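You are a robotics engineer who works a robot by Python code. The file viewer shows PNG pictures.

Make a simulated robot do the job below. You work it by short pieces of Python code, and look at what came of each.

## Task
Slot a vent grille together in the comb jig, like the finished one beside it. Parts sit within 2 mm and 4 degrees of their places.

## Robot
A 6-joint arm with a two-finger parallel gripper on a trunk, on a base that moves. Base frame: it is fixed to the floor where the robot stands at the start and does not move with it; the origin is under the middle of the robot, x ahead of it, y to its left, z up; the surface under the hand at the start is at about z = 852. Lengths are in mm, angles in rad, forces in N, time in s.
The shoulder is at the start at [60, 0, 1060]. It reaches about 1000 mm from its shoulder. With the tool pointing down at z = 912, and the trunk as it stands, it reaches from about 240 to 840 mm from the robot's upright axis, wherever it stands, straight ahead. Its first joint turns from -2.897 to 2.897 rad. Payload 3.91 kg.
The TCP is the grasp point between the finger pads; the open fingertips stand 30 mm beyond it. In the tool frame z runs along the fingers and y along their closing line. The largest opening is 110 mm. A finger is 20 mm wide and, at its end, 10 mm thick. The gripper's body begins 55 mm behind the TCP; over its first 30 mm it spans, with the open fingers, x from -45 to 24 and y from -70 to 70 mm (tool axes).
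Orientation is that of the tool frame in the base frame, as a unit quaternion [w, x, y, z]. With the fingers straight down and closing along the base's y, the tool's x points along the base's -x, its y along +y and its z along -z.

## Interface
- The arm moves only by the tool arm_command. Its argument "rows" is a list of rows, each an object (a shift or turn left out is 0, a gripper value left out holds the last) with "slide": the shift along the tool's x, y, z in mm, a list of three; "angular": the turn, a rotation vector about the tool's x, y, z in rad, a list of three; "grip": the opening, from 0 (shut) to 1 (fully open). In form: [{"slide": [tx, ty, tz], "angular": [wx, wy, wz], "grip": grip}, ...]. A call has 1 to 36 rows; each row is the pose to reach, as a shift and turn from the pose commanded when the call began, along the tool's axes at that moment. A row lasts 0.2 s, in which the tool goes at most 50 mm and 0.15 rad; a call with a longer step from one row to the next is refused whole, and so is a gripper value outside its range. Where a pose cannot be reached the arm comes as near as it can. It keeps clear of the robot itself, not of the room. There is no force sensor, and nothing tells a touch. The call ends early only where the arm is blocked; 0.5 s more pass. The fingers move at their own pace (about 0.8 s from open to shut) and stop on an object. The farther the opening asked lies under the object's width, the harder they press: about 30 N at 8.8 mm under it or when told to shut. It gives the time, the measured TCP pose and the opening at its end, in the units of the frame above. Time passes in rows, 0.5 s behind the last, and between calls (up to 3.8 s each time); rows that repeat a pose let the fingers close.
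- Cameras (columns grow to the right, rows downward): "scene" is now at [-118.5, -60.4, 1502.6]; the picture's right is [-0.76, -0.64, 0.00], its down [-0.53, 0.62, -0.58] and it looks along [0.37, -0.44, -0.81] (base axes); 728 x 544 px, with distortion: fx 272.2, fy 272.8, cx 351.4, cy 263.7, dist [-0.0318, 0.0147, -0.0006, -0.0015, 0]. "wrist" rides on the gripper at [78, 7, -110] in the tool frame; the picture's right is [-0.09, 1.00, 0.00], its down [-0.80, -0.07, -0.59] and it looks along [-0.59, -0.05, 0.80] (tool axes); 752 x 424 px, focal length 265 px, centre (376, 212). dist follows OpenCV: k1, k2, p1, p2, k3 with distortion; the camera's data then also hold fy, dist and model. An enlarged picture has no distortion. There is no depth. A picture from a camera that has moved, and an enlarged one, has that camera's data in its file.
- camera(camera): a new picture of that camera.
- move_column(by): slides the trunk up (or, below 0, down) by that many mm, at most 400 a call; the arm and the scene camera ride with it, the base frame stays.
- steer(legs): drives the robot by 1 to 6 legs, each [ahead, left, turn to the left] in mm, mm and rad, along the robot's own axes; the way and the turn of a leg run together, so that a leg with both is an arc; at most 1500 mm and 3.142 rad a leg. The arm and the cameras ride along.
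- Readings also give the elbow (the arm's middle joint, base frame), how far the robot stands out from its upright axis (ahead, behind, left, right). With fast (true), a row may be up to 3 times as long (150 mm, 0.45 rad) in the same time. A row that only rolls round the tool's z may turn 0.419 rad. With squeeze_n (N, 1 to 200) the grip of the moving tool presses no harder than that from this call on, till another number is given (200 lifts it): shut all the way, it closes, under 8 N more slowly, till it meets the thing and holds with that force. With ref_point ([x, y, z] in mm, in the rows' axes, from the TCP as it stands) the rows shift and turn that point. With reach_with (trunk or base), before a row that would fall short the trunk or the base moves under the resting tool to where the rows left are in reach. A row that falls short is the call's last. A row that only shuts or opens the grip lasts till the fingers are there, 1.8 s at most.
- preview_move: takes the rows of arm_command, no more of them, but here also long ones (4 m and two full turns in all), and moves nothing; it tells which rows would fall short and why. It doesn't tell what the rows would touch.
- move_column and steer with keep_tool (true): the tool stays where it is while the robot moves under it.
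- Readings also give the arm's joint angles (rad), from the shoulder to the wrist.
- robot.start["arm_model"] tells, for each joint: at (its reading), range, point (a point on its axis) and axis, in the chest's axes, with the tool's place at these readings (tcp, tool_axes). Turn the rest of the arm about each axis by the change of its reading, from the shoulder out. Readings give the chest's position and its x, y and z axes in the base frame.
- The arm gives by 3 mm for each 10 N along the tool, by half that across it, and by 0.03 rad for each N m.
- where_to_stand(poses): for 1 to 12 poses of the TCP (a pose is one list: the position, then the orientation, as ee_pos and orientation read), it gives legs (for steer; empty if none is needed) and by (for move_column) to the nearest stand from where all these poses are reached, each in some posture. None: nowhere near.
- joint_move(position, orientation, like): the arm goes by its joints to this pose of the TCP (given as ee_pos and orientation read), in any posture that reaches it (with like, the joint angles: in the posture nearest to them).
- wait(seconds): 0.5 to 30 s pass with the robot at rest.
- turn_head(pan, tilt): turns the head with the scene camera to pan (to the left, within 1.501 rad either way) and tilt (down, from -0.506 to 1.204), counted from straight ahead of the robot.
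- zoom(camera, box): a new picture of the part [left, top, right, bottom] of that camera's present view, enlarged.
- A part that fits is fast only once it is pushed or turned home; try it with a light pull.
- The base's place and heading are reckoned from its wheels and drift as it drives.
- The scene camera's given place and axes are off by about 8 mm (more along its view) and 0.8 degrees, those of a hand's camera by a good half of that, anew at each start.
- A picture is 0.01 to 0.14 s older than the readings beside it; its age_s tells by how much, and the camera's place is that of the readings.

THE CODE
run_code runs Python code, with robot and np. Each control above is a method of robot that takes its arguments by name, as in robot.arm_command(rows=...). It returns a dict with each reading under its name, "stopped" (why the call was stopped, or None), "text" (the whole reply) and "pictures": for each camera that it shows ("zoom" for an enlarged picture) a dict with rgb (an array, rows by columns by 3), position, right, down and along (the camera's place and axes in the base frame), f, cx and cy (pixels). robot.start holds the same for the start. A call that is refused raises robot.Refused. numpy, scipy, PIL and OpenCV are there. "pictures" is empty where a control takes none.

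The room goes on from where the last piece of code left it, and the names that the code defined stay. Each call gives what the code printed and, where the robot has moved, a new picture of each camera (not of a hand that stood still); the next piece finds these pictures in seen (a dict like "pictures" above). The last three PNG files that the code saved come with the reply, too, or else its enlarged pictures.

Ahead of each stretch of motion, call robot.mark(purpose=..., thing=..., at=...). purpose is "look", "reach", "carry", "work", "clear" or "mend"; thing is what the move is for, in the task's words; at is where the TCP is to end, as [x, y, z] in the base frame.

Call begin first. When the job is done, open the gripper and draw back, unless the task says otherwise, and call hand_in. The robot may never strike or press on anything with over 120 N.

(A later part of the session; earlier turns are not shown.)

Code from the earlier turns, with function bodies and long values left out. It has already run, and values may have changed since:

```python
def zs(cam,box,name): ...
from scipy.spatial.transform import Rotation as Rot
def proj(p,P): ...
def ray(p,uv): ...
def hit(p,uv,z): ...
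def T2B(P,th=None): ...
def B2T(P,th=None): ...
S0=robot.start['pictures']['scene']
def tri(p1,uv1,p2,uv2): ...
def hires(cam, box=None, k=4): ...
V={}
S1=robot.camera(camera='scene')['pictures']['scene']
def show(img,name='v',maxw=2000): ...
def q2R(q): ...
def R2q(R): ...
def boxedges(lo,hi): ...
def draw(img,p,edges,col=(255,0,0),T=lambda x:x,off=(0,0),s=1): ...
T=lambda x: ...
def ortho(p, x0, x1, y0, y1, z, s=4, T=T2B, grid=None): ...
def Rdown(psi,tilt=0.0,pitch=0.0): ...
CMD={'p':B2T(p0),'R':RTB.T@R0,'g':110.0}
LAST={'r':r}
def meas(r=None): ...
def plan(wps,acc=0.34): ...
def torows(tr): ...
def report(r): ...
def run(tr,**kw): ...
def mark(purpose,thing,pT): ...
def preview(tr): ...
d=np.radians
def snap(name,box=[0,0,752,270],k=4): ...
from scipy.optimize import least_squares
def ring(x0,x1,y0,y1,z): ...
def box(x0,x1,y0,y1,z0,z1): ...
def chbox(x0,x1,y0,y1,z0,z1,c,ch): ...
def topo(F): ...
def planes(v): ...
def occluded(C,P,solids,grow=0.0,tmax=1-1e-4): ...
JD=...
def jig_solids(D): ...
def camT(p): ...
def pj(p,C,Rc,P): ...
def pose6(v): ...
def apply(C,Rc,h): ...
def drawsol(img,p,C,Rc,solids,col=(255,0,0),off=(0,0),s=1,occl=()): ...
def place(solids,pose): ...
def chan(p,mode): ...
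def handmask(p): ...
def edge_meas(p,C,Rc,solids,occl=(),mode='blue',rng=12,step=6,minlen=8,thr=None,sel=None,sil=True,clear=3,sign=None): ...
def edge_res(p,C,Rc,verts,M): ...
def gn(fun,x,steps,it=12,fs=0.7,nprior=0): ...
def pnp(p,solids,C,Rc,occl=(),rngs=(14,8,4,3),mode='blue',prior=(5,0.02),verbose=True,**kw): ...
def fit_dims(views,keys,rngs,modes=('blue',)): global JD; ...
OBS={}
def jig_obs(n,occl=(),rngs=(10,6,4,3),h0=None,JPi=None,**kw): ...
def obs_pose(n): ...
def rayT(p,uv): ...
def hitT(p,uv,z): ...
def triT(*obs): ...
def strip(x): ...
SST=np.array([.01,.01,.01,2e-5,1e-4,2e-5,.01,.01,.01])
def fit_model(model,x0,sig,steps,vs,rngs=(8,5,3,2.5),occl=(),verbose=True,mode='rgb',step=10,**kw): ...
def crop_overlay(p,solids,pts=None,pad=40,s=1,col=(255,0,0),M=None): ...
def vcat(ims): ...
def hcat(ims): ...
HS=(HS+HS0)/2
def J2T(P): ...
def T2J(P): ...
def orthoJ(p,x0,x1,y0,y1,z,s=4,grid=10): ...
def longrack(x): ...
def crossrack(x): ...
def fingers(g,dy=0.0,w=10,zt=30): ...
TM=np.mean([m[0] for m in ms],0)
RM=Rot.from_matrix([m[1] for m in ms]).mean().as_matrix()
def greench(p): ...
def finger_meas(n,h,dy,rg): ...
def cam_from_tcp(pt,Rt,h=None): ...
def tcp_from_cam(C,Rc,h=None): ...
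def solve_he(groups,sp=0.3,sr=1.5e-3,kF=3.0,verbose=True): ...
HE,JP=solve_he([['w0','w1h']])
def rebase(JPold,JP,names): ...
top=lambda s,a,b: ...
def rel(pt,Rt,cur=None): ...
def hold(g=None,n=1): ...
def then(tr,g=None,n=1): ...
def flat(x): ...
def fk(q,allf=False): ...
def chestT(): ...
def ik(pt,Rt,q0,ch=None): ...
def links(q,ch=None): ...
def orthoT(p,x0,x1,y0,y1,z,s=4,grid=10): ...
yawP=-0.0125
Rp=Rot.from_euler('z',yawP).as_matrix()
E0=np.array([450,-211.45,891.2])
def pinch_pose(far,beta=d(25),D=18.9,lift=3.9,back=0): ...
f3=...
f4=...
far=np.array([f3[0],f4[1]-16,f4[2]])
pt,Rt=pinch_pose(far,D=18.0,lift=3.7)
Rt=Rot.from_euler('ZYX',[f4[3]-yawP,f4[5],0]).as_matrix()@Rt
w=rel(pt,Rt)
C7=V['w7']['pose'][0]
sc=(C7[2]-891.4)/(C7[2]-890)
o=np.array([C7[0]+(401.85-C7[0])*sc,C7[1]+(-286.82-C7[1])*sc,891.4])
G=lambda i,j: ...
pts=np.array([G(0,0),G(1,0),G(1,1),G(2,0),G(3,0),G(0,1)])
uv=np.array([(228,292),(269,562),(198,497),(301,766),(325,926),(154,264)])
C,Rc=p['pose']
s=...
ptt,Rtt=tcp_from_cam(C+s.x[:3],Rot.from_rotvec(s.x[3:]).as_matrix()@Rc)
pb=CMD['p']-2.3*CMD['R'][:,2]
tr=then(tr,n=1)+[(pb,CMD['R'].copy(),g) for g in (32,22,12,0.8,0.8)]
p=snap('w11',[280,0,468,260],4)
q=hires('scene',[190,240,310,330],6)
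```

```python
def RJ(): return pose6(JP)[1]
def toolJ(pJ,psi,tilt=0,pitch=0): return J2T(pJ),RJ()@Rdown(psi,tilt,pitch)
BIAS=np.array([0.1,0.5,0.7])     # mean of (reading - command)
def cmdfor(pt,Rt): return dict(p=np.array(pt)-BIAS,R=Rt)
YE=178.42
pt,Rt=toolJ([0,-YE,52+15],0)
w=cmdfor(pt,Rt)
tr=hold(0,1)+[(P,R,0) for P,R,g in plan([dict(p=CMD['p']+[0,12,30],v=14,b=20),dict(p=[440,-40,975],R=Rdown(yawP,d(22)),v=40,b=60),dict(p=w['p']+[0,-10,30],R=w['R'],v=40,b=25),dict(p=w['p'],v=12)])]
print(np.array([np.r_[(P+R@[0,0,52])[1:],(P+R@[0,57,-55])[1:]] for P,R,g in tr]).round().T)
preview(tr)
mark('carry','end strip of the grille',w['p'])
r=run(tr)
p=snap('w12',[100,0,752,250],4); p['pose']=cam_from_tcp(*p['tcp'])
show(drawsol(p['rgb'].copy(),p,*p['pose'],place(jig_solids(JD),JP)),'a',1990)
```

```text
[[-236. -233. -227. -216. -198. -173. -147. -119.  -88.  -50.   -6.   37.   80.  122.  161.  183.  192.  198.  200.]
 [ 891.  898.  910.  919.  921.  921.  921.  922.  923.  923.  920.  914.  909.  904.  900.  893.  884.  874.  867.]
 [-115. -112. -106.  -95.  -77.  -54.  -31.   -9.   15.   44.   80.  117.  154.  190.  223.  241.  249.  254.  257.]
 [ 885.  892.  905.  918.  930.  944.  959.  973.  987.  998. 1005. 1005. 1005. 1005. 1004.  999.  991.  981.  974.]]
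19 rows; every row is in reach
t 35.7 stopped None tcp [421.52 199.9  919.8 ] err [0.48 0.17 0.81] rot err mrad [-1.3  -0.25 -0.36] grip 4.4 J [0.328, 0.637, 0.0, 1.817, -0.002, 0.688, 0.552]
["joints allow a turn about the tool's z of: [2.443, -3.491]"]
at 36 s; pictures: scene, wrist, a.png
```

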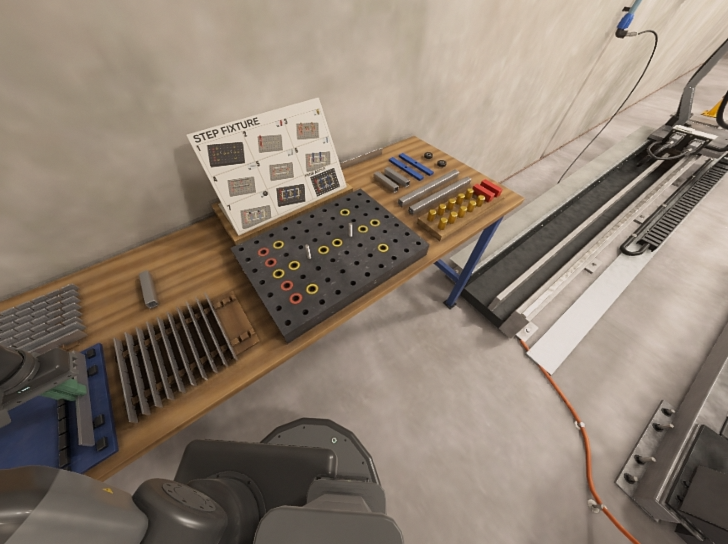

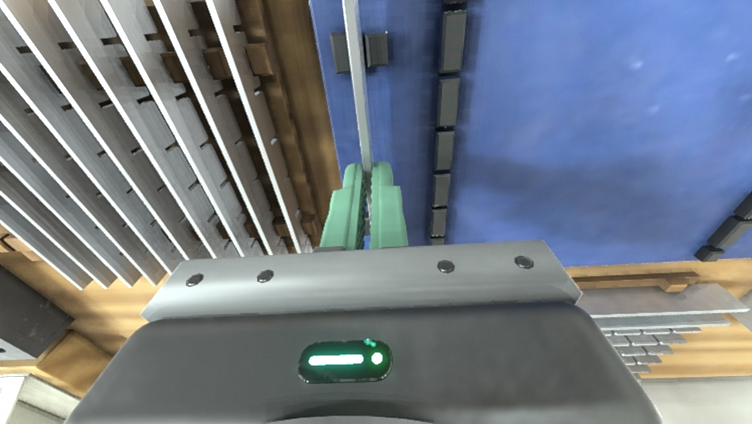

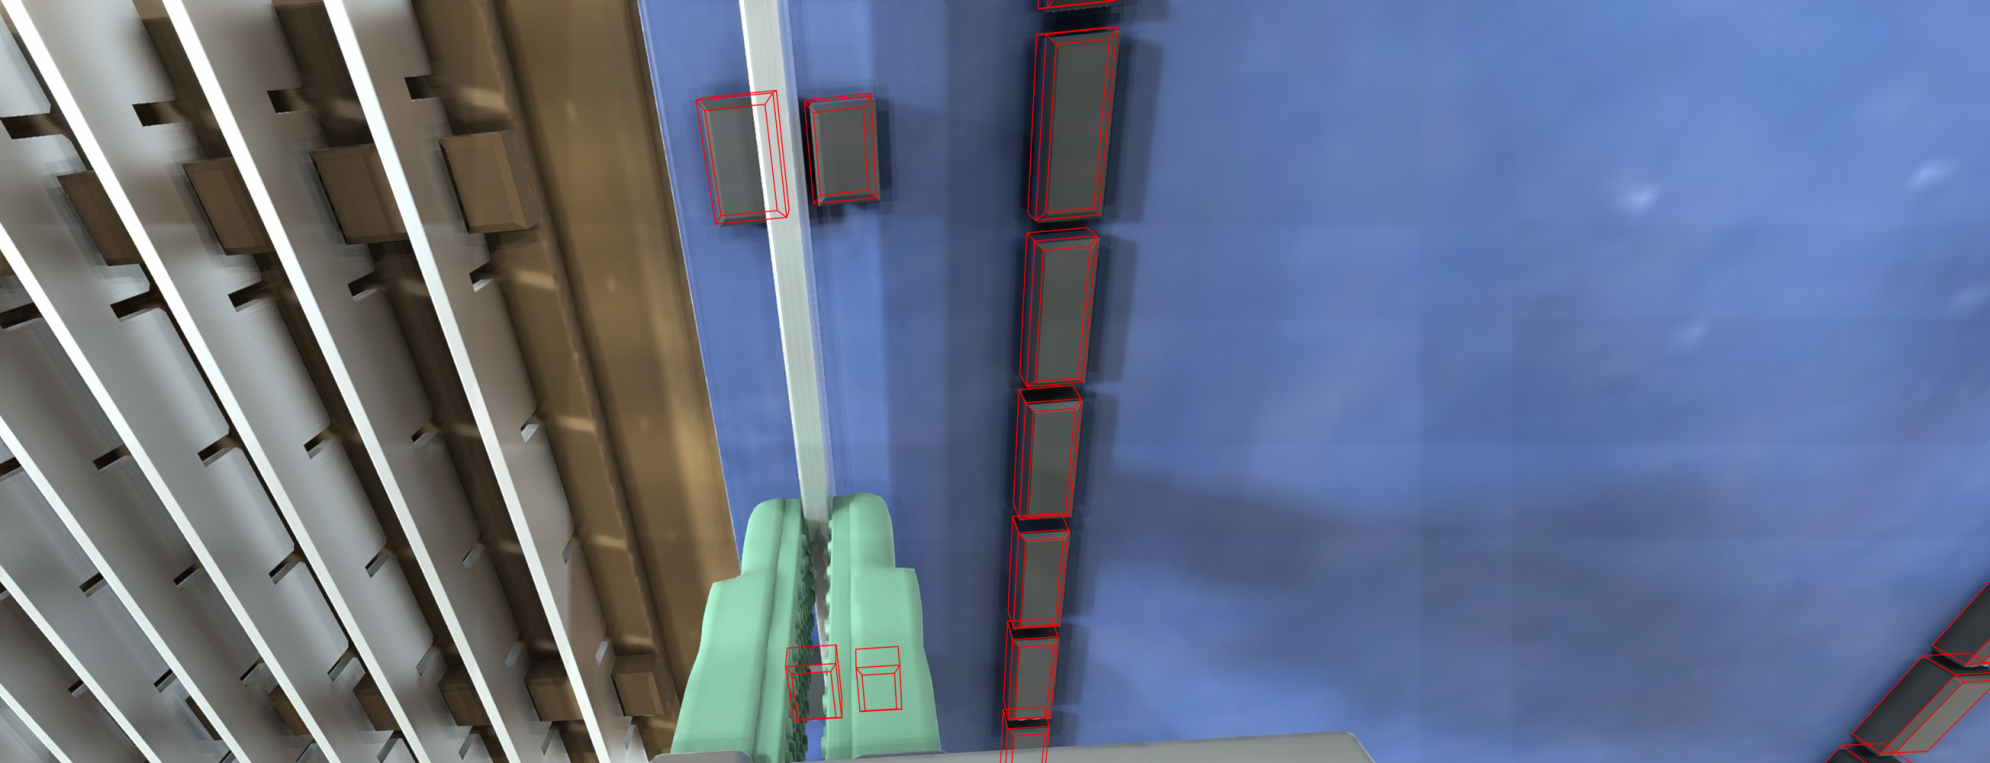

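```python
def inhand(x):
    # strip in the tool frame: x,y of its middle, z of its top edge, yaw, lean, pitch, L,t,H (extends along +z)
    return strip(x)
def hand_boxes(g): return [box(-10.5,10.5,s*(g/2),s*(g/2+10.5),-55,30.5) for s in (-1,1)]+[box(-10.5,10.5,s*(g/2),s*(g/2+15),-55,11) for s in (-1,1)]+[box(-25,25,-58,58,-125,-52),box(-45,45,-45,45,-250,-100),box(60,100,-15,30,-140,-100)]
def toW(S,pt,Rt): return [v@Rt.T+pt for v in S]
p=V['w12']
ih=np.array([0,0,20,0,0,0,223,4.8,32.])
pt,Rt=p['tcp']
o=jig_obs('w12',occl=toW([inhand(ih)],pt,Rt),h0=np.zeros(6)) if False else None
def jig_obs(n,occl=(),rngs=(10,6,4,3),**kw):
    p=V[n]; C1,R1=cam_from_tcp(*p['tcp'])
    h,cov,M=pnp(p,place(jig_solids(JD),JP),C1,R1,occl,rngs,**kw)
    C2,R2=apply(C1,R1,h); t,R=pose6(JP); p['pose']=(C2,R2)
    OBS[n]=dict(Cj=R.T@(C2-t),Rj=R.T@R2,cov=cov,n=len(M)); p['true']=tcp_from_cam(C2,R2)
    print(' true-read',p['true'][0]-p['tcp'][0],Rot.from_matrix(p['true'][1]@p['tcp'][1].T).as_rotvec()*1e3)
    return M
M=jig_obs('w12',occl=toW([inhand(ih)],pt,Rt))
pt,Rt=p['true']
top=lambda s,a,b:a<4 and b<4
ih,sd,Mi=fit_model(lambda x:toW([inhand(x)],pt,Rt),ih,[0,2,0,.02,0,0,0,.5,0],SST,[p],rngs=(8,4,3),sel=top,step=4,mode='lum')
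print(ih,ih[3]*1e3,sd)
q=hires('scene',[0,335,125,480],6); V['s12']=q; C,Rc=apply(*camT(q),HS)
occ=toW(hand_boxes(4.5)+[inhand(ih)],pt,Rt)
h,cov,Ms=pnp(q,place(jig_solids(JD),JP),C,Rc,occ,rngs=(10,6,4,3),prior=(2,0.002)); q['pose']=apply(C,Rc,h)
ih2,sd,Mq=fit_model(lambda x:toW([inhand(x)],pt,Rt),ih,[3,0,3,0,0,.03,1,0,0],SST,[q],rngs=(8,5,3),step=3,sil=True,occl=toW(hand_boxes(4.5),pt,Rt))
print(ih2,ih2[5]*1e3,sd)
show(hcat([crop_overlay(p,toW([inhand(ih)],pt,Rt)+place(jig_solids(JD),JP),pts=J2T([[-90,-200,0],[-90,-115,0],[40,-178,0]]),M=Mi[0],s=1.3),crop_overlay(q,toW([inhand(ih2)],pt,Rt)+place(jig_solids(JD),JP),pts=J2T([[-130,-200,0],[-130,-115,0],[130,-200,50],[130,-120,50]]),s=2,M=Mq[0])]),'a')
```

```text
pnp n 398 mad 0.18 h [-0.78 -0.28 -0.41] [ 0.25  1.1  -1.55] sd [0.07 0.15 0.1  0.9  0.36 0.24]
 true-read [-0.55 -0.58  0.14] [-0.03  0.26  1.9 ]
n [338] mad 0.06
[  0.     0.25  20.    -0.     0.     0.   223.     4.89  32.  ] -2.416353330435182 [0.   0.02 0.   0.   0.   0.   0.   0.01 0.  ]
pnp n 235 mad 0.31 h [ 1.87 -1.38  1.84] [ 0.27 -6.09 -4.43] sd [0.63 1.03 0.82 0.86 0.83 1.11]
n [325] mad 0.29
[  0.51   0.25  21.17  -0.     0.     0.   222.15   4.89  32.  ] 4.658962025497856 [0.07 0.   0.03 0.   0.   0.   0.14 0.   0.  ]
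at 36 s; pictures: a.png
```

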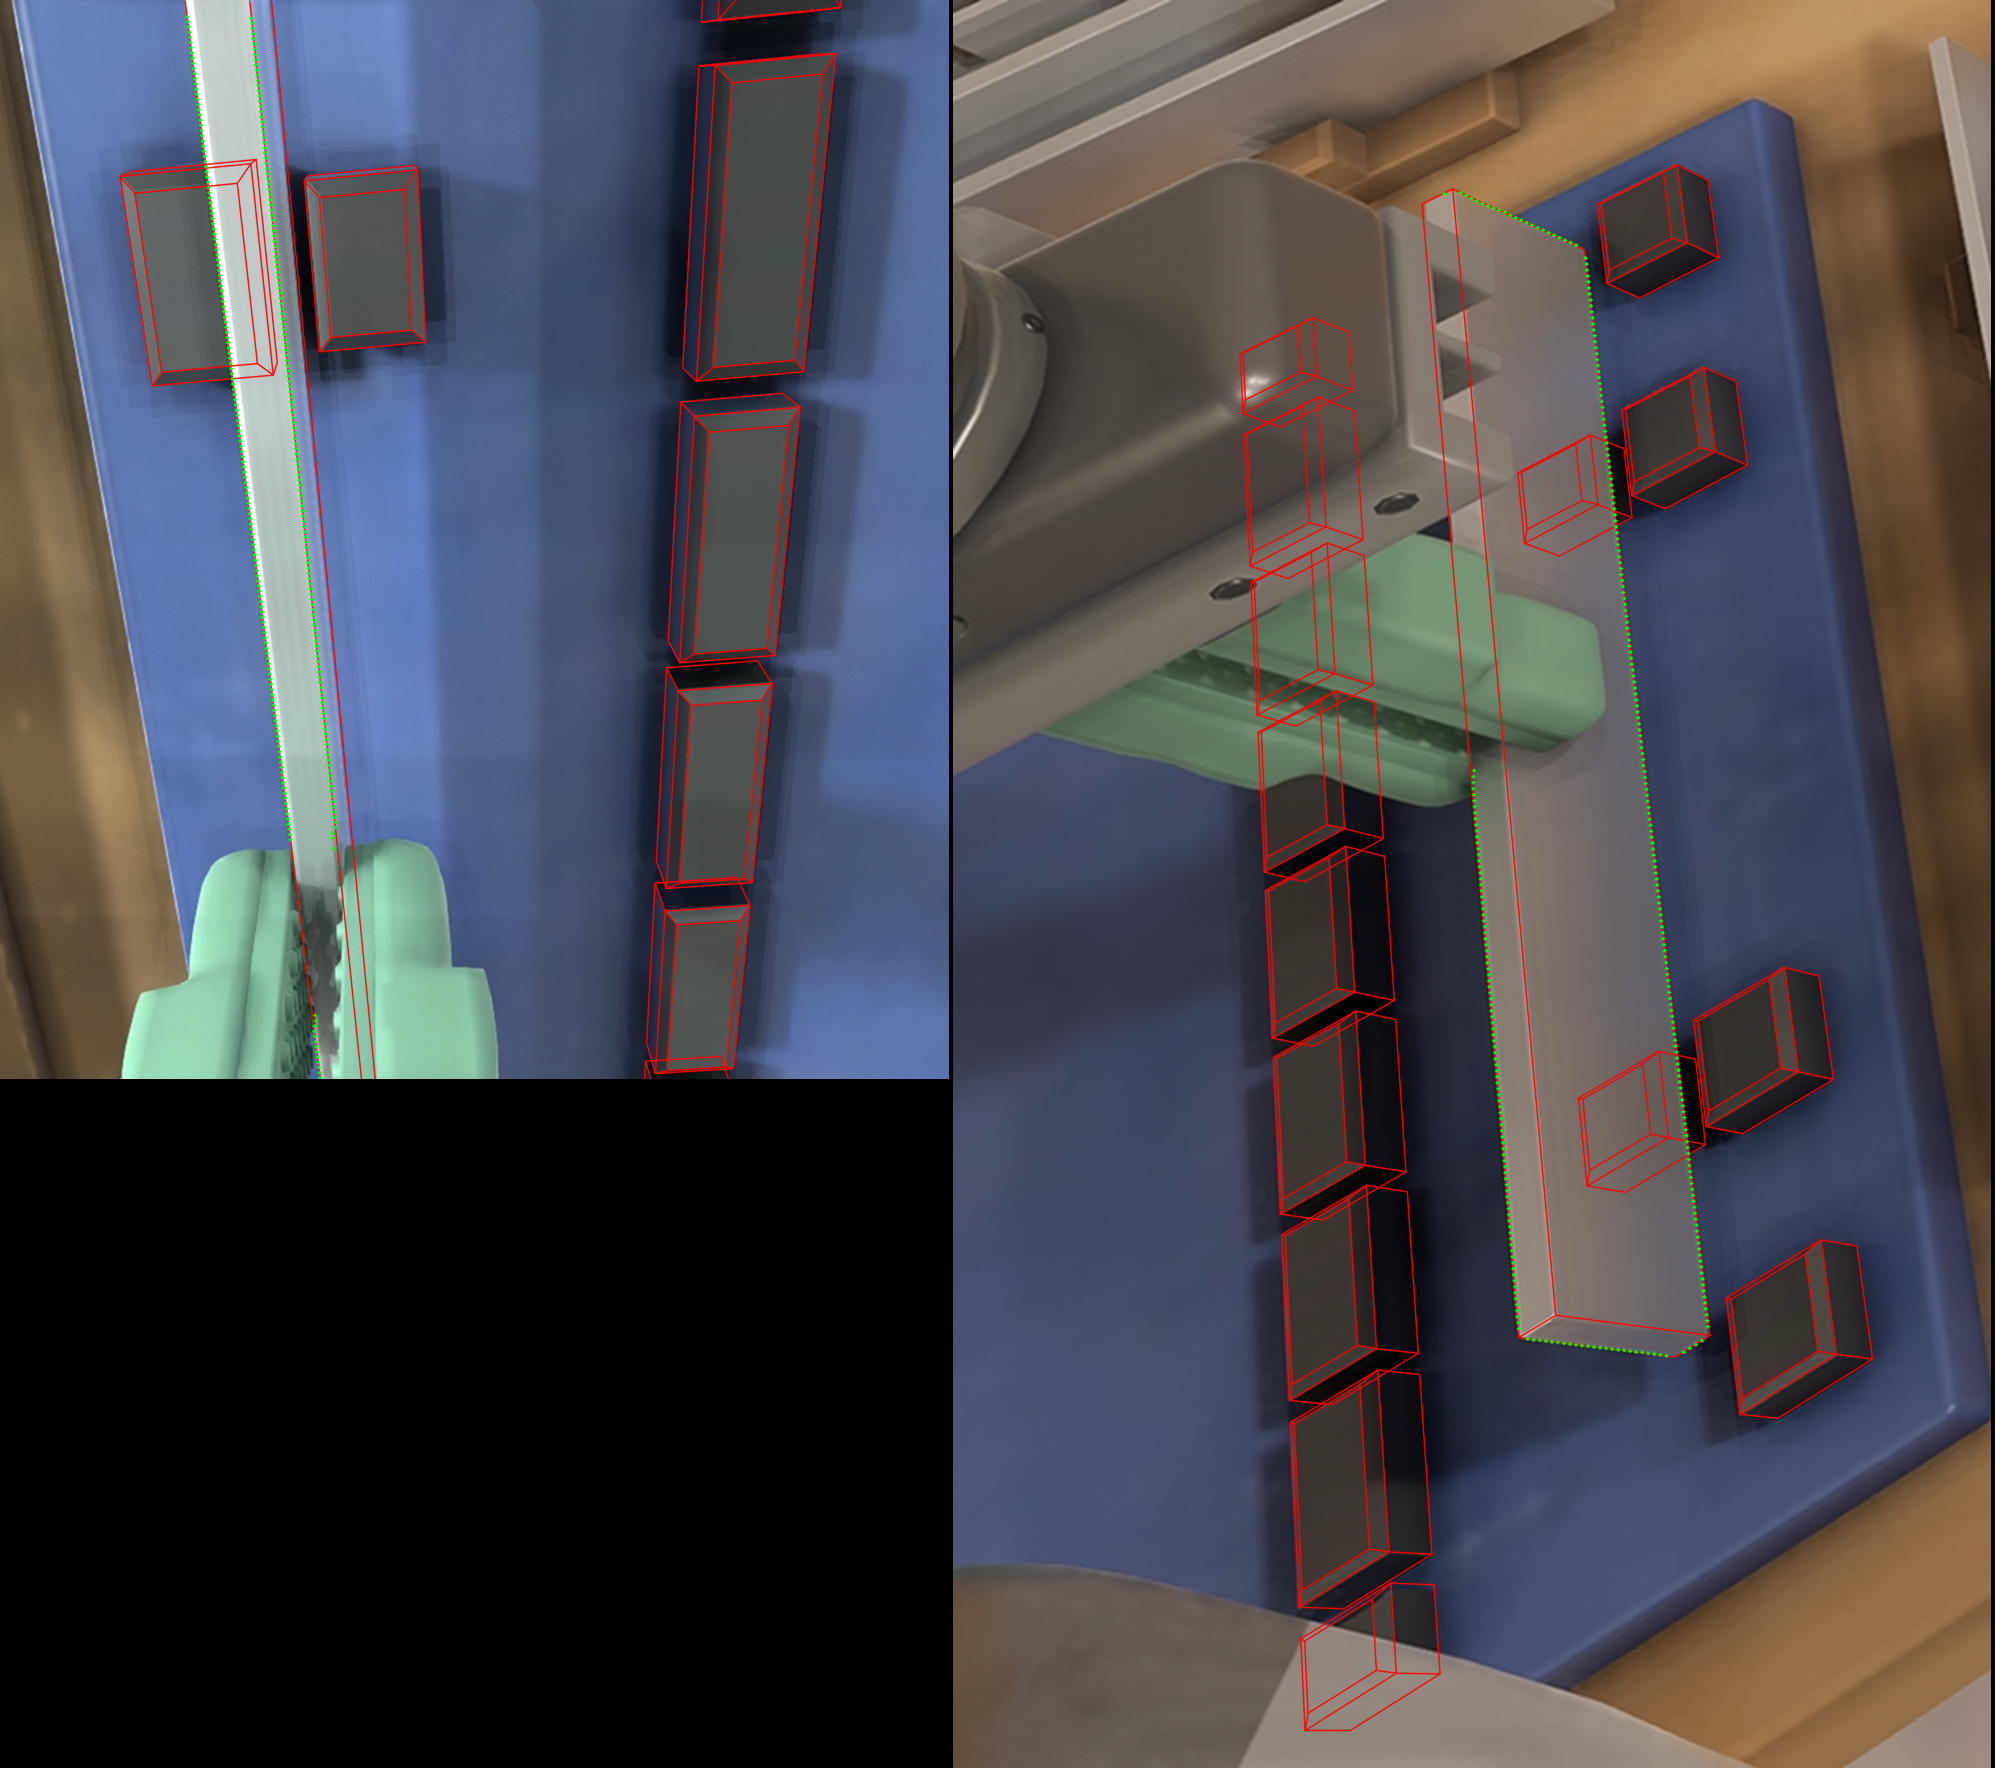

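```python
FLIP=np.diag([-1.,1,-1])
def part_in_jig(ih,pt,Rt):
    """middle of the bottom edge and axes of a held strip, in the jig's frame"""
    Rs=Rot.from_euler('ZYX',[ih[3],ih[5],ih[4]]).as_matrix()
    c=pt+Rt@(ih[:3]+Rs@[0,0,ih[8]]); return T2J(c),RJ().T@Rt@Rs
def tool_for(ih,cJ,psi):
    Rs=Rot.from_euler('ZYX',[ih[3],ih[5],ih[4]]).as_matrix()
    Rt=RJ()@Rdown(psi)@Rs.T
    return J2T(cJ)-Rt@(ih[:3]+Rs@[0,0,ih[8]]),Rt
def tell(ih,cur,psi):
    c,R=part_in_jig(ih,*cur); print(' strip at',c,'rot mrad',Rot.from_matrix(R@Rdown(psi).T).as_rotvec()*1e3); return c
ih=ih2; cur=V['w12']['true']; tell(ih,cur,0)
w=rel(*tool_for(ih,[0,-YE-0.05,-0.6],0),cur)
tr=plan([dict(p=w['p']+[0,0,12.5],R=w['R'],v=3),dict(p=w['p'],v=4)])
print(len(tr))
mark('carry','end strip of the grille',w['p'])
r=run(tr)
p=snap('w13',[290,0,752,250],4); pt,Rt=p['tcp']
M=jig_obs('w13',occl=toW([inhand(ih)],pt,Rt)); pt,Rt=p['true']
ihb,sd,Mi=fit_model(lambda x:toW([inhand(x)],pt,Rt),ih,[0,2,0,.02,0,0,0,.5,0],SST,[p],rngs=(8,4,3),sel=top,step=4,mode='lum')
q=hires('scene',[0,335,125,480],6); V['s13']=q; C,Rc=apply(*camT(q),HS)
occ=toW(hand_boxes(4.5)+[inhand(ih)],pt,Rt)
h,cov,Ms=pnp(q,place(jig_solids(JD),JP),C,Rc,occ,rngs=(10,6,4,3),prior=(2,0.002)); q['pose']=apply(C,Rc,h)
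ihb,sd,Mq=fit_model(lambda x:toW([inhand(x)],pt,Rt),ihb,[3,0,3,0,0,.03,1,0,0],SST,[q],rngs=(8,5,3),step=3,sil=True,occl=toW(hand_boxes(4.5),pt,Rt)+place(jig_solids(JD),JP))
print(ihb,ihb[3:6]*1e3); tell(ihb,p['true'],0)
show(hcat([crop_overlay(p,toW([inhand(ihb)],pt,Rt),pts=J2T([[-90,-200,0],[-90,-145,0],[40,-178,0]]),s=1.3),crop_overlay(q,toW([inhand(ihb)],pt,Rt),pts=J2T([[-130,-200,0],[-130,-115,0],[130,-200,50],[130,-120,50]]),s=1.5)]),'a')
```

```text
strip at [  -0.82 -179.15   14.07] rot mrad [-1.33  4.67  3.95]
5
t 37.0 stopped None tcp [421.57 200.12 904.9 ] err [-0.04 -0.23  0.58] rot err mrad [ 4.4  -1.17 -5.34] grip 4.4 J [0.328, 0.668, 0.0, 1.826, 0.003, 0.641, 0.555]
["joints allow a turn about the tool's z of: [2.443, -3.491]"]
pnp n 414 mad 0.2 h [-0.39  0.11 -0.97] [ 1.49  1.07 -2.18] sd [0.1  0.19 0.13 1.34 0.61 0.27]
 true-read [-0.68 -0.18  0.72] [-0.31  1.52  2.39]
n [346] mad 0.06
pnp n 207 mad 0.23 h [ 1.63 -0.74  1.06] [ 1.41 -5.44 -4.4 ] sd [0.66 1.05 0.86 0.89 0.88 1.13]
n [253] mad 0.33
[  0.93   0.14  20.88  -0.     0.    -0.   222.01   4.95  32.  ] [-3.95  0.   -0.16]
 strip at [  -0.93 -178.3     0.05] rot mrad [ 5.4  -4.44 -2.96]
at 37 s; pictures: scene, wrist, a.png
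```

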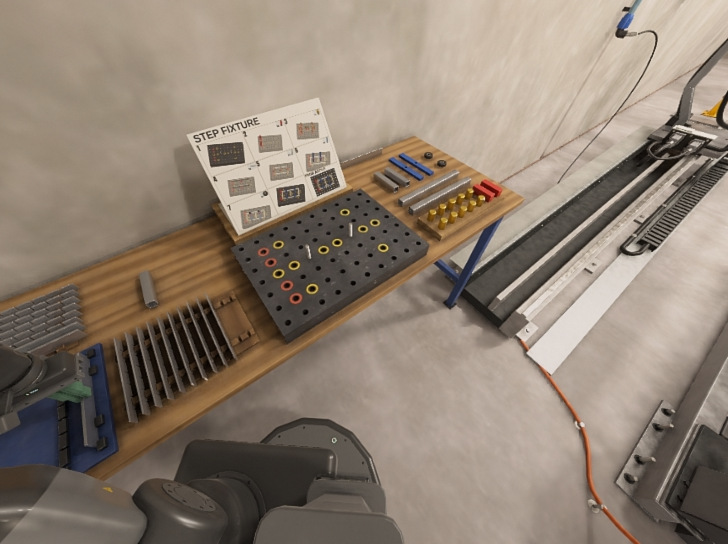

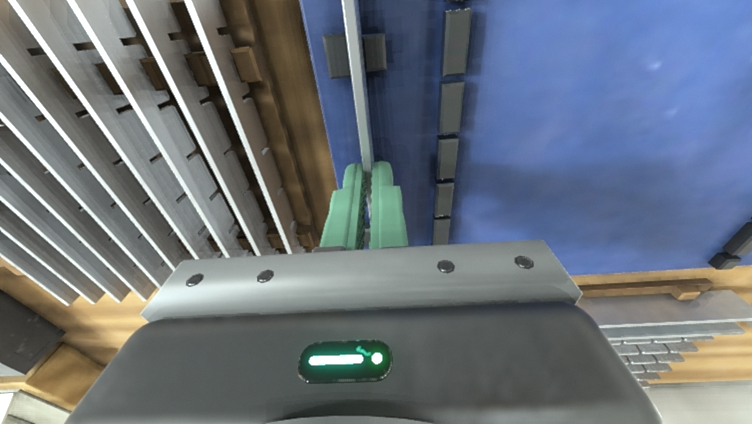

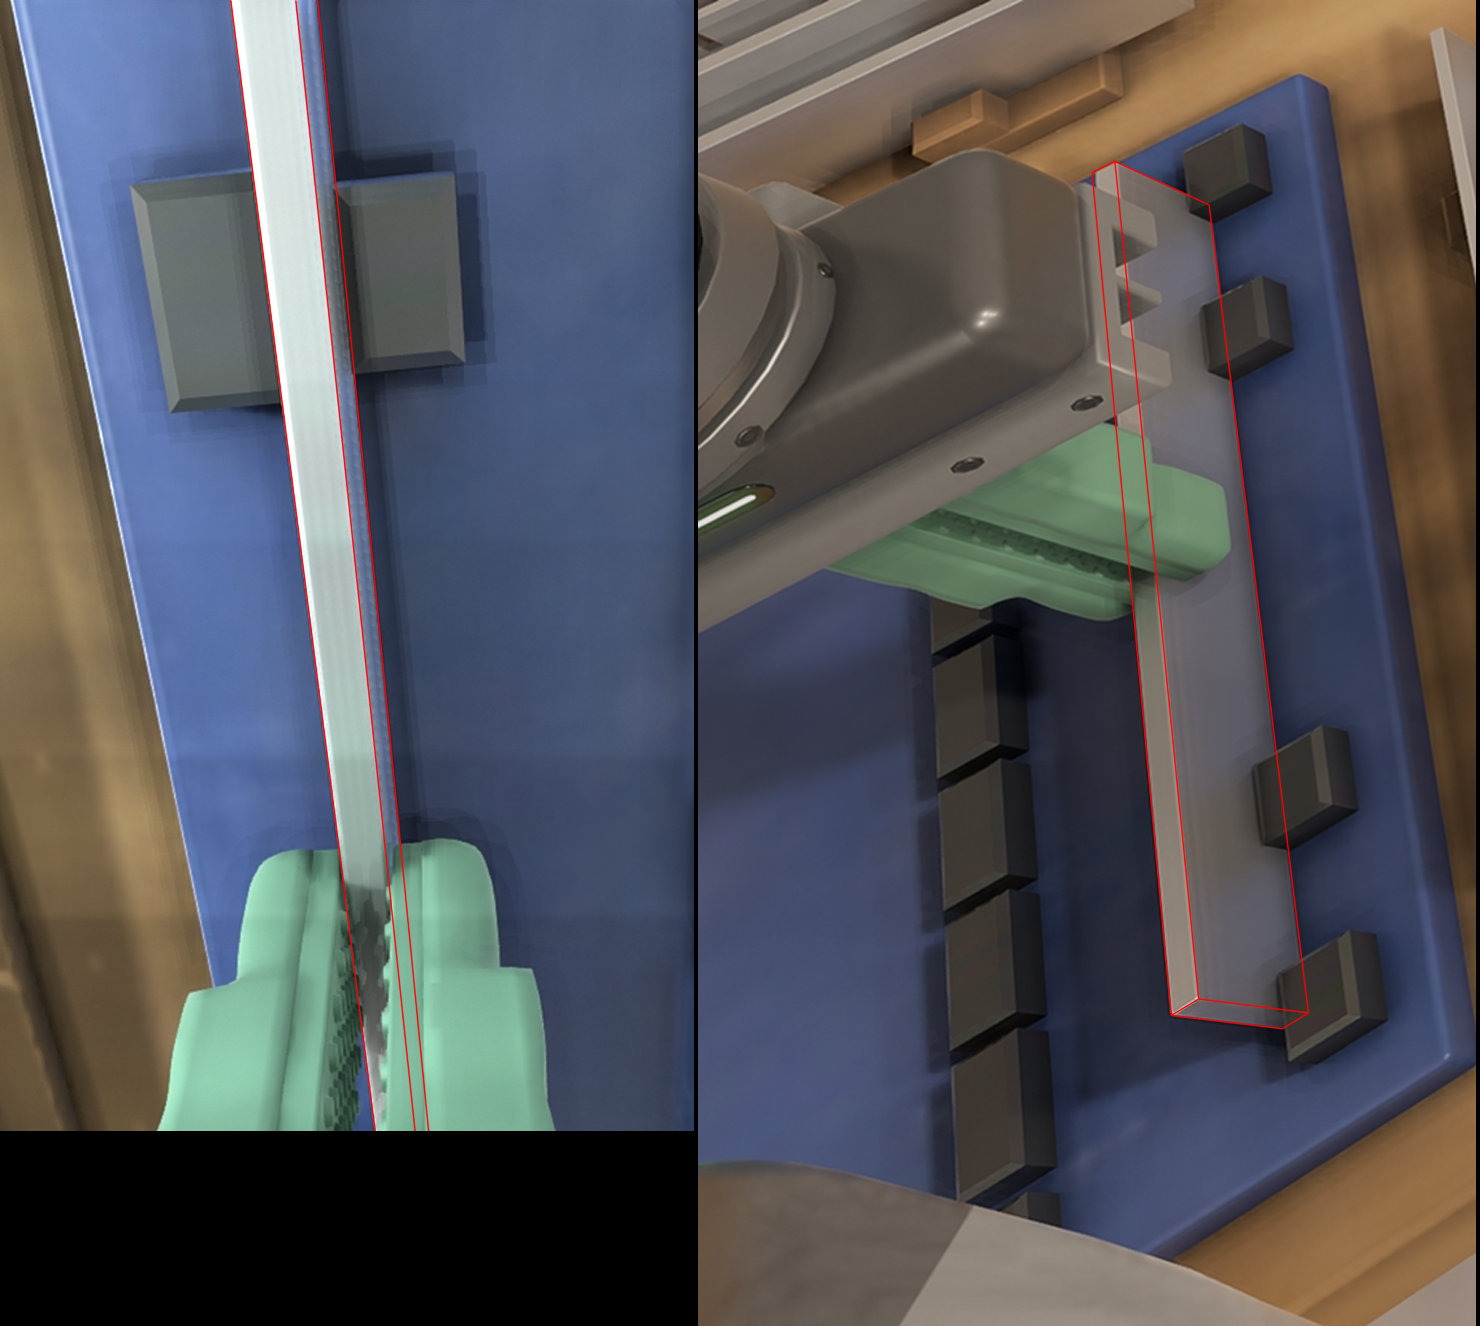

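```python
tr=plan([dict(p=CMD['p']+[1.3,-0.2,-0.4],v=2)])
mark('carry','end strip of the grille',tr[-1][0]); r=run(tr)
tr=hold(18,1)+[(P,R,g) for P,R,g in plan([dict(p=CMD['p']+[0,0,40],v=20,b=25),dict(p=[425,170,1015],v=35)])]
tr=[(P,R,18 if i<4 else 30) for i,(P,R,g) in enumerate(tr)]
mark('clear','end strip of the grille',tr[-1][0]); r=run(tr)
p=snap('w14',[290,0,752,250],4)
PL={}   # placed strips, in the jig's frame
def placed(x): return J2T(strip(x))
eA=np.array([0,-YE,0,0,0,0,222.2,4.9,32])
M=jig_obs('w14',occl=[placed(eA)])
q=hires('scene',[0,335,125,480],6); V['s14']=q; C,Rc=apply(*camT(q),HS)
occ=toW(hand_boxes(30),*p['true'])
h,cov,Ms=pnp(q,place(jig_solids(JD),JP),C,Rc,occ+[placed(eA)],rngs=(10,6,4,3),prior=(2,0.002)); q['pose']=apply(C,Rc,h)
eA,sd,Mq=fit_model(lambda x:[placed(x)],eA,[3,1,0.1,0.01,0.03,0,1,0.1,0.3],SST,[p,q],rngs=(8,5,3),step=3,sil=True,occl=occ+place(jig_solids(JD),JP))
print(eA,eA[3:6]*1e3,sd)
show(hcat([crop_overlay(p,[placed(eA)],s=1.3,pad=100),crop_overlay(q,[placed(eA)],s=1.5)]),'a')
for n,uv in dict(TR=(537,97),BR=(513,201),TL=(392,96),BL=(387,203)).items():
    uv1=dict(TR=(319,97),BR=(348,187),TL=(187,134),BL=(238,235))[n]
    X,e=tri(S0,uv,S1,uv1); print(n,B2T(X))
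```

```text
t 37.5 stopped None tcp [422.75 200.43 906.4 ] err [-0.16  0.29  2.48] rot err mrad [ 4.4  -1.17 -3.54] grip 4.4 J [0.332, 0.67, 0.0, 1.82, 0.003, 0.642, 0.552]
["joints allow a turn about the tool's z of: [2.443, -3.491]"]
t 40.1 stopped None tcp [ 425.28  169.28 1016.8 ] err [ 0.28 -0.72  1.8 ] rot err mrad [ 2.72  2.46 -0.87] grip 30.2 J [0.401, 0.433, 0.0, 1.758, 0.005, 0.948, 0.48]
["joints allow a turn about the tool's z of: [2.443, -3.491]"]
pnp n 726 mad 0.21 h [-0.57  0.3   0.82] [1.47 1.26 2.09] sd [0.07 0.13 0.13 0.39 0.3  0.21]
 true-read [ 0.53 -0.44 -0.61] [ 2.39  1.25 -0.91]
pnp n 284 mad 0.23 h [ 1.78 -0.92  1.41] [ 1.2  -5.89 -4.48] sd [0.59 1.   0.81 0.87 0.76 1.06]
n [0, 346] mad 0.06
[   0.45 -178.38   -0.     -0.      0.01    0.    222.07    4.84   31.82] [-0.79 10.73  0.  ] [0.15 0.08 0.1  0.   0.01 0.   0.21 0.09 0.24]
TR [ 816.32 -670.6  1148.94]
BR [ 676.65 -683.32  874.15]
TL [ 811.85 -246.23 1150.28]
BL [ 596.87 -237.18  940.52]
at 40 s; pictures: scene, wrist, a.png
```

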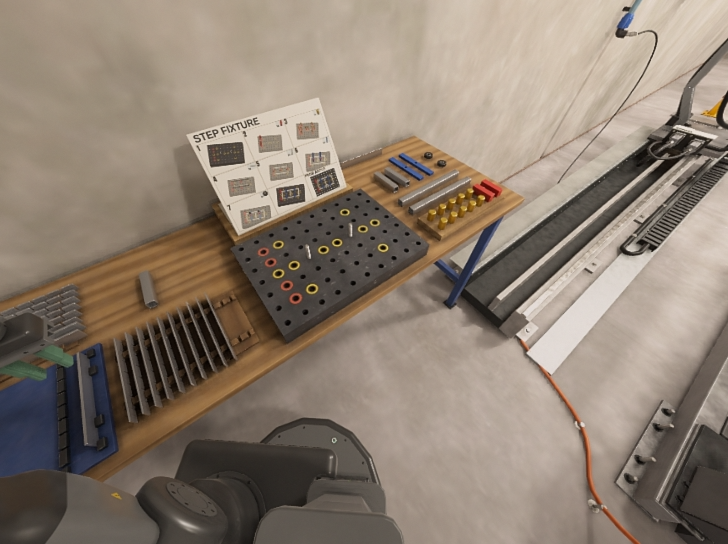

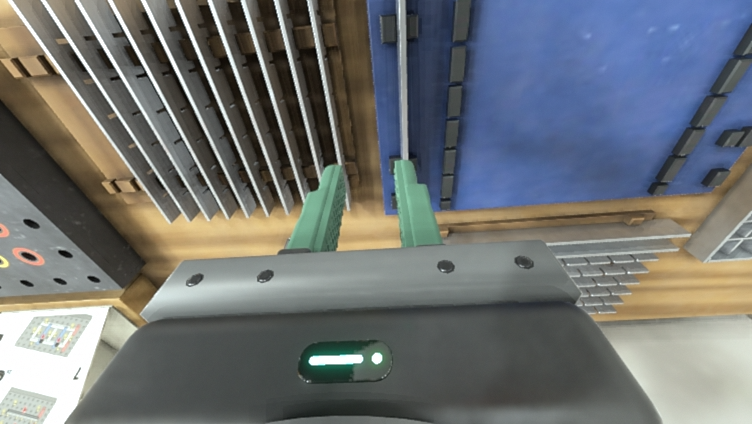

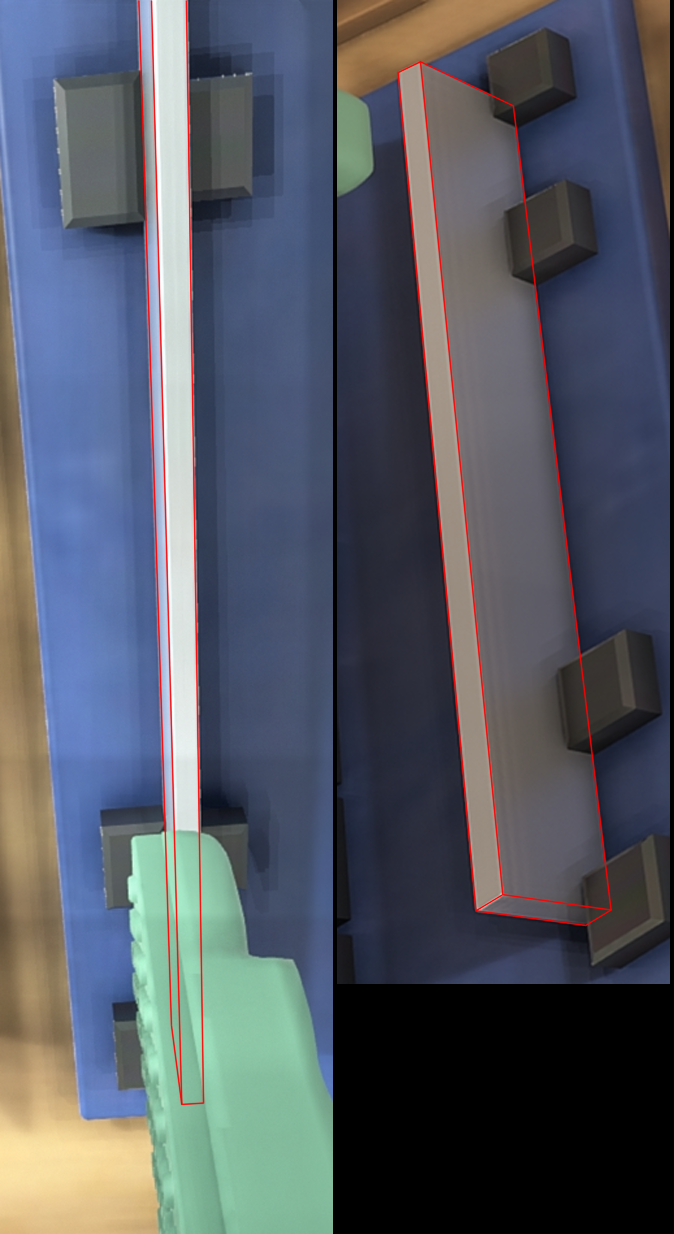

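```python
PL['endR']=eA.copy(); PL['endR'][3:6]=0
GROUP0=['w0','w1h','w12','w13','w14']
HE,JP=solve_he([GROUP0],sp=0.4,sr=1.5e-3)
JP0=JP.copy()
dB=T2B(np.array([-5,-810,0.]))
def drive(dT,purpose,thing):
    dB=T2B(np.array([dT[0],dT[1],0.])); r0=LAST['r']; x0,y0,h0=r0['robot x, y, heading']
    a=np.cos(h0)*dB[0]+np.sin(h0)*dB[1]; l=-np.sin(h0)*dB[0]+np.cos(h0)*dB[1]
    mark(purpose,thing,CMD['p']+[dT[0],dT[1],0])
    r=robot.steer(legs=[[float(a),float(l),0.0]]); LAST['r']=r
    x1,y1,h1=r['robot x, y, heading']; Rz=Rot.from_euler('z',h1-h0).as_matrix()
    CMD['p']=Rz@(CMD['p']-B2T(np.array([x0,y0,0])))+B2T(np.array([x1,y1,0])); CMD['R']=Rz@CMD['R']
    print(r['text']); print('base at',B2T(np.array([x1,y1,0]))); report(r); return r
r=drive([-5,-810],'reach','second end strip of the grille')
```

```text
HE [ 3.71 -0.36 -3.72 -5.94  1.74 -6.93] JP [423.07 378.92 852.85   1.22  -0.64  -9.24] 
sd [0.21 0.29 0.38 1.13 1.09 1.17 0.4  0.28 0.48 0.92 1.05 1.4 ]
  true-read w0 [-0.15  0.46 -0.1  -0.6  -0.7  -0.85]
  true-read w1h [ 0.28  0.02 -0.04 -0.7  -0.95 -0.53]
  true-read w12 [-0.33 -0.34  0.08 -0.24 -0.44  1.21]
  true-read w13 [-0.44  0.06  0.67 -0.52  0.82  1.7 ]
  true-read w14 [ 0.64 -0.19 -0.65  2.18  0.55 -1.6 ]
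t: 44.5
ee_pos: [-220.1, -727.1, 1016.3]
orientation: [0.002, 0.431, 0.903, 0.001]
grip_width: 30.2
joint angles: [0.401, 0.433, 0.0, 1.758, 0.005, 0.946, 0.482]
elbow: [-437.4, -559.9, 1470.4]
trunk travel left (down, up): [-475.0, 65.0]
robot x, y, heading: [-624.3, -503.1, -0.003]
stands out: [484.0, 280.0, 280.0, 280.0]
chest position: [-620.6, -507.6, 1059.6]
chest axes: [[1.0, -0.0056, -0.0008], [0.0056, 1.0, 0.0005], [0.0008, -0.0006, 1.0]]
head pan, tilt: [-1.499, 0.901]
base at [ -17.23 -801.6     0.  ]
t 44.5 stopped None tcp [ 414.45 -636.67 1016.3 ] err [ 4.27 -2.78  1.3 ] rot err mrad [ 0.92  1.64 -2.15] grip 30.2 J [0.401, 0.433, 0.0, 1.758, 0.005, 0.946, 0.482]
at 44 s; pictures: scene, wrist
```

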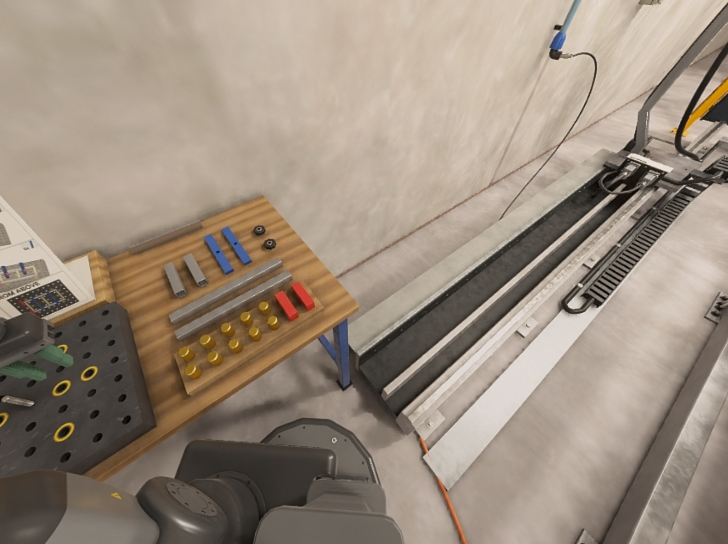

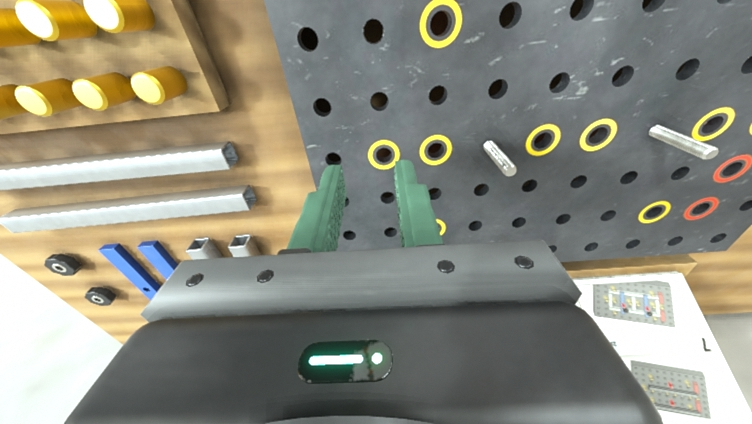

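```python
pm,Rm=meas(); e=Rot.from_matrix(Rm@CMD['R'].T).as_rotvec()
CMD['p']=pm-[0.3,-0.5,1.3]; CMD['R']=Rot.from_rotvec([0,0,e[2]+0.0009]).as_matrix()@CMD['R']
HSb=np.r_[HS[:3]+[1.8,-1.0,1.4],HS[3:]+[0.0010,-0.0058,-0.0045]]
q=hires('scene',[60,180,300,290],6); q['pose']=apply(*camT(q),HSb); V['s15']=q; show(q['rgb'],'a')
q2=hires('scene',[320,130,570,300],3); q2['pose']=apply(*camT(q2),HSb); V['s15b']=q2; show(q2['rgb'],'b')
p=snap('w15',[0,0,752,350],2); p['pose']=cam_from_tcp(*p['tcp'])
```

```text
at 44 s; pictures: a.png, b.png
```

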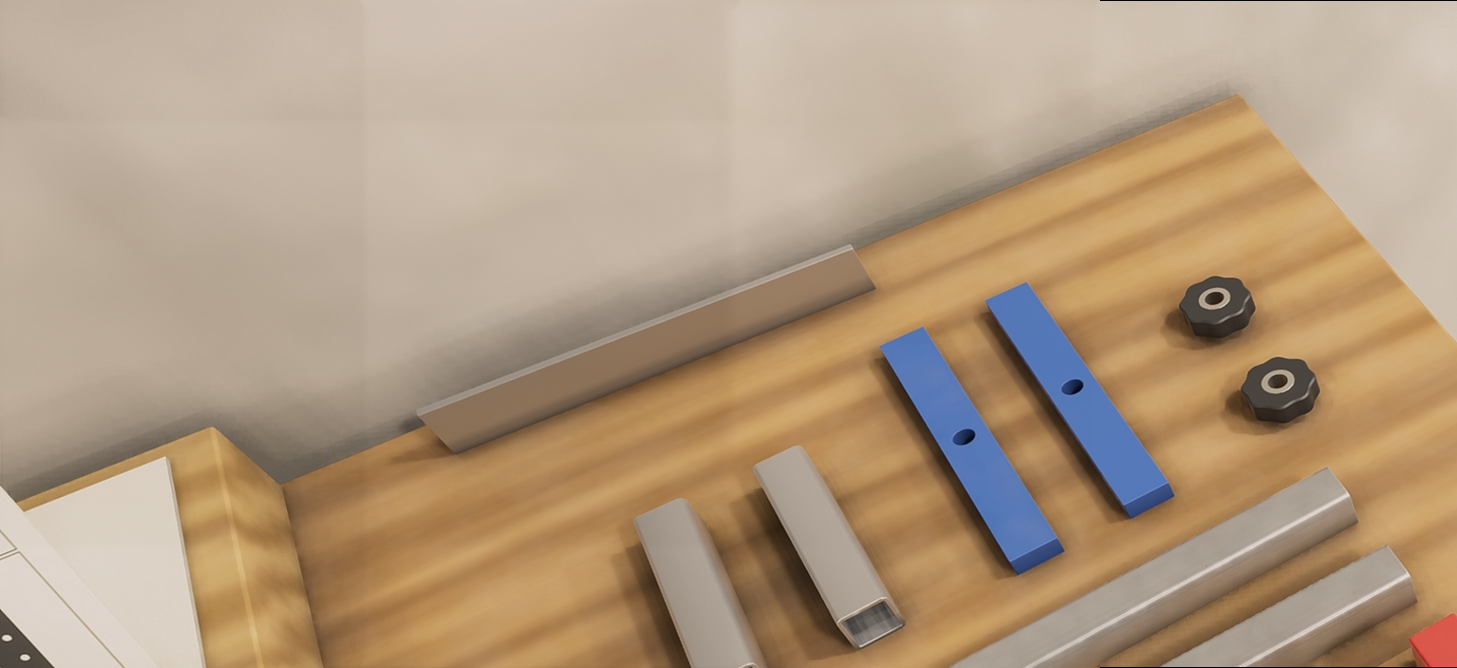

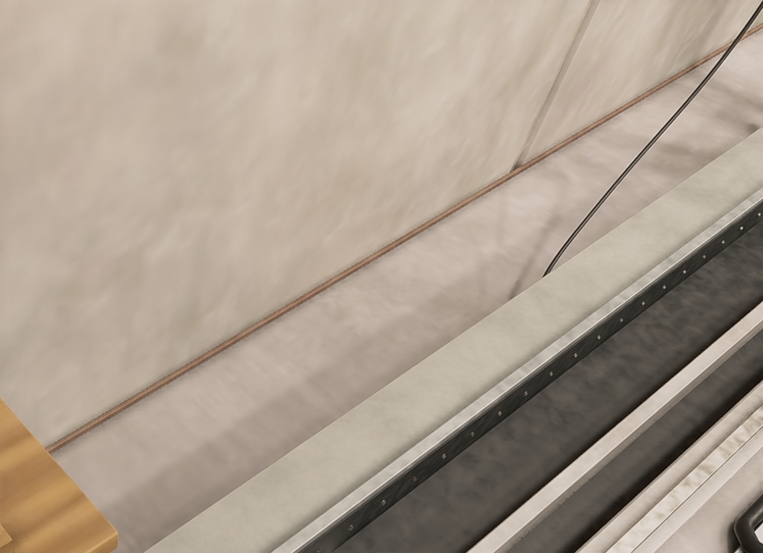

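```python
q=V['s15']
a=hitT(q,(456,453),841); b=hitT(q,(875,288),841); print(a,b,np.linalg.norm(a-b))
for uv in [(284,485),(900,231),(1240,95)]: print('table edge',hitT(q,uv,841))
for uv in [(52,454),(300,304),(515,176),(725,50)]: print('wall foot',hitT(V['s15b'],uv,0))
print('stand',hitT(q,(284,485),841),hitT(q,(323,665),841))
u=(b-a)/np.linalg.norm(b-a); c=(a+b)/2
e2,sd,Ms=fit_model(lambda x:[strip(x)],[c[0]+2.5,c[1],841,np.arctan2(u[1],u[0]),0,0,222.1,4.85,31.9],[5,5,3,.05,0,0,0,0,0],SST,[q],rngs=(8,5,3),sil=True,step=4)
print(e2,np.degrees(e2[3]),sd)
psi=e2[3]
for tilt in (d(10),d(-10)): print(tilt,Rdown(psi,tilt)[:,2])
```

```text
[ 827.71 -761.77  841.  ] [ 818.7  -982.87  841.  ] 221.27924062391122
table edge [ 858.3 -684.7  841. ]
table edge [  858.9  -1011.08   841.  ]
table edge [  855.27 -1232.16   841.  ]
wall foot [  858.55 -1545.87     0.  ]
wall foot [  859.16 -2340.34     0.  ]
wall foot [  853.68 -3260.68     0.  ]
wall foot [  849.83 -4501.05    -0.  ]
stand [ 858.3 -684.7  841. ] [ 718.31 -683.01  841.  ]
n [247] mad 0.05
[ 825.84 -872.19  839.92   -1.61    0.      0.    222.1     4.85   31.9 ] -92.2951752487227 [0.85 0.18 0.63 0.   0.   0.   0.   0.   0.  ]
0.17453292519943295 [-0.17  0.01 -0.98]
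-0.17453292519943295 [ 0.17 -0.01 -0.98]
at 44 s; pictures: none, as the robot has not moved
```

```python
TAU=d(20)
def e2_pose(e2,back=0,side=0):
    Rt=Rdown(e2[3],-TAU); c=np.r_[e2[:2],e2[2]+16]; n=Rt[:,1] if Rt[0,1]>0 else -Rt[:,1]
    return c-(32+back)*Rt[:,2]+side*n,Rt
e2[2]=841; e2[0]=825.0
pt,Rt=e2_pose(e2,back=72,side=2); w=cmdfor(pt,Rt)
tr=plan([dict(p=[590,-860,1005],R=Rdown(d(-55),-d(6)),g=34,v=45,b=110),dict(p=w['p']-25*Rt[:,2],R=Rt,v=40,b=20),dict(p=w['p'],v=20)])
qq=LAST['r']['joint angles']
for P,R,g in tr[::2]+tr[-1:]:
    qq,e=ik(P,R,qq); L=links(qq)
    corners=np.array([P+R@[x,y,z] for x in (-25,25) for y in (-57,57) for z in (-55,-100)])
    print(P.round(),'foreEnd',L['foreEnd'].round(),'cam',(P+R@[100,10,-115]).round(),'housing maxX',corners[:,0].max().round(),e.round(2))
preview(tr)
mark('reach','second end strip of the grille',w['p'])
r=run(tr)
p=snap('w16',[250,0,625,260],4); p['pose']=cam_from_tcp(*p['tcp'])
show(drawsol(p['rgb'].copy(),p,*p['pose'],[strip(e2)]),'a')
```

```text
[ 419. -642. 1015.] foreEnd [ 390. -584. 1220.] cam [ 318. -628. 1129.] housing maxX 446.0 0.0
[ 453. -686. 1013.] foreEnd [ 431. -628. 1219.] cam [ 356. -656. 1127.] housing maxX 490.0 0.0
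[ 504. -751. 1010.] foreEnd [ 490. -695. 1217.] cam [ 417. -699. 1124.] housing maxX 552.0 0.0
[ 558. -811. 1006.] foreEnd [ 546. -758. 1214.] cam [ 485. -741. 1120.] housing maxX 612.0 0.0
[ 618. -848. 1000.] foreEnd [ 598. -797. 1208.] cam [ 560. -764. 1114.] housing maxX 672.0 0.0
[ 682. -865.  992.] foreEnd [ 645. -810. 1197.] cam [ 637. -772. 1105.] housing maxX 730.0 0.0
[ 750. -869.  983.] foreEnd [ 693. -807. 1181.] cam [ 717. -770. 1094.] housing maxX 789.0 0.0
[ 789. -871.  962.] foreEnd [ 723. -804. 1155.] cam [ 763. -770. 1073.] housing maxX 824.0 0.0
[ 791. -871.  955.] foreEnd [ 726. -804. 1148.] cam [ 765. -770. 1066.] housing maxX 827.0 0.0
16 rows; every row is in reach
t 48.0 stopped None tcp [ 789.53 -871.54  953.1 ] err [-1.7  -0.21 -1.61] rot err mrad [ 5.21  2.92 -1.21] grip 33.2 J [0.932, 1.117, 0.0, 0.724, 0.016, 0.953, 1.541]
["joints allow a turn about the tool's z of: [1.396, -4.538]"]
at 48 s; pictures: scene, wrist, a.png
```

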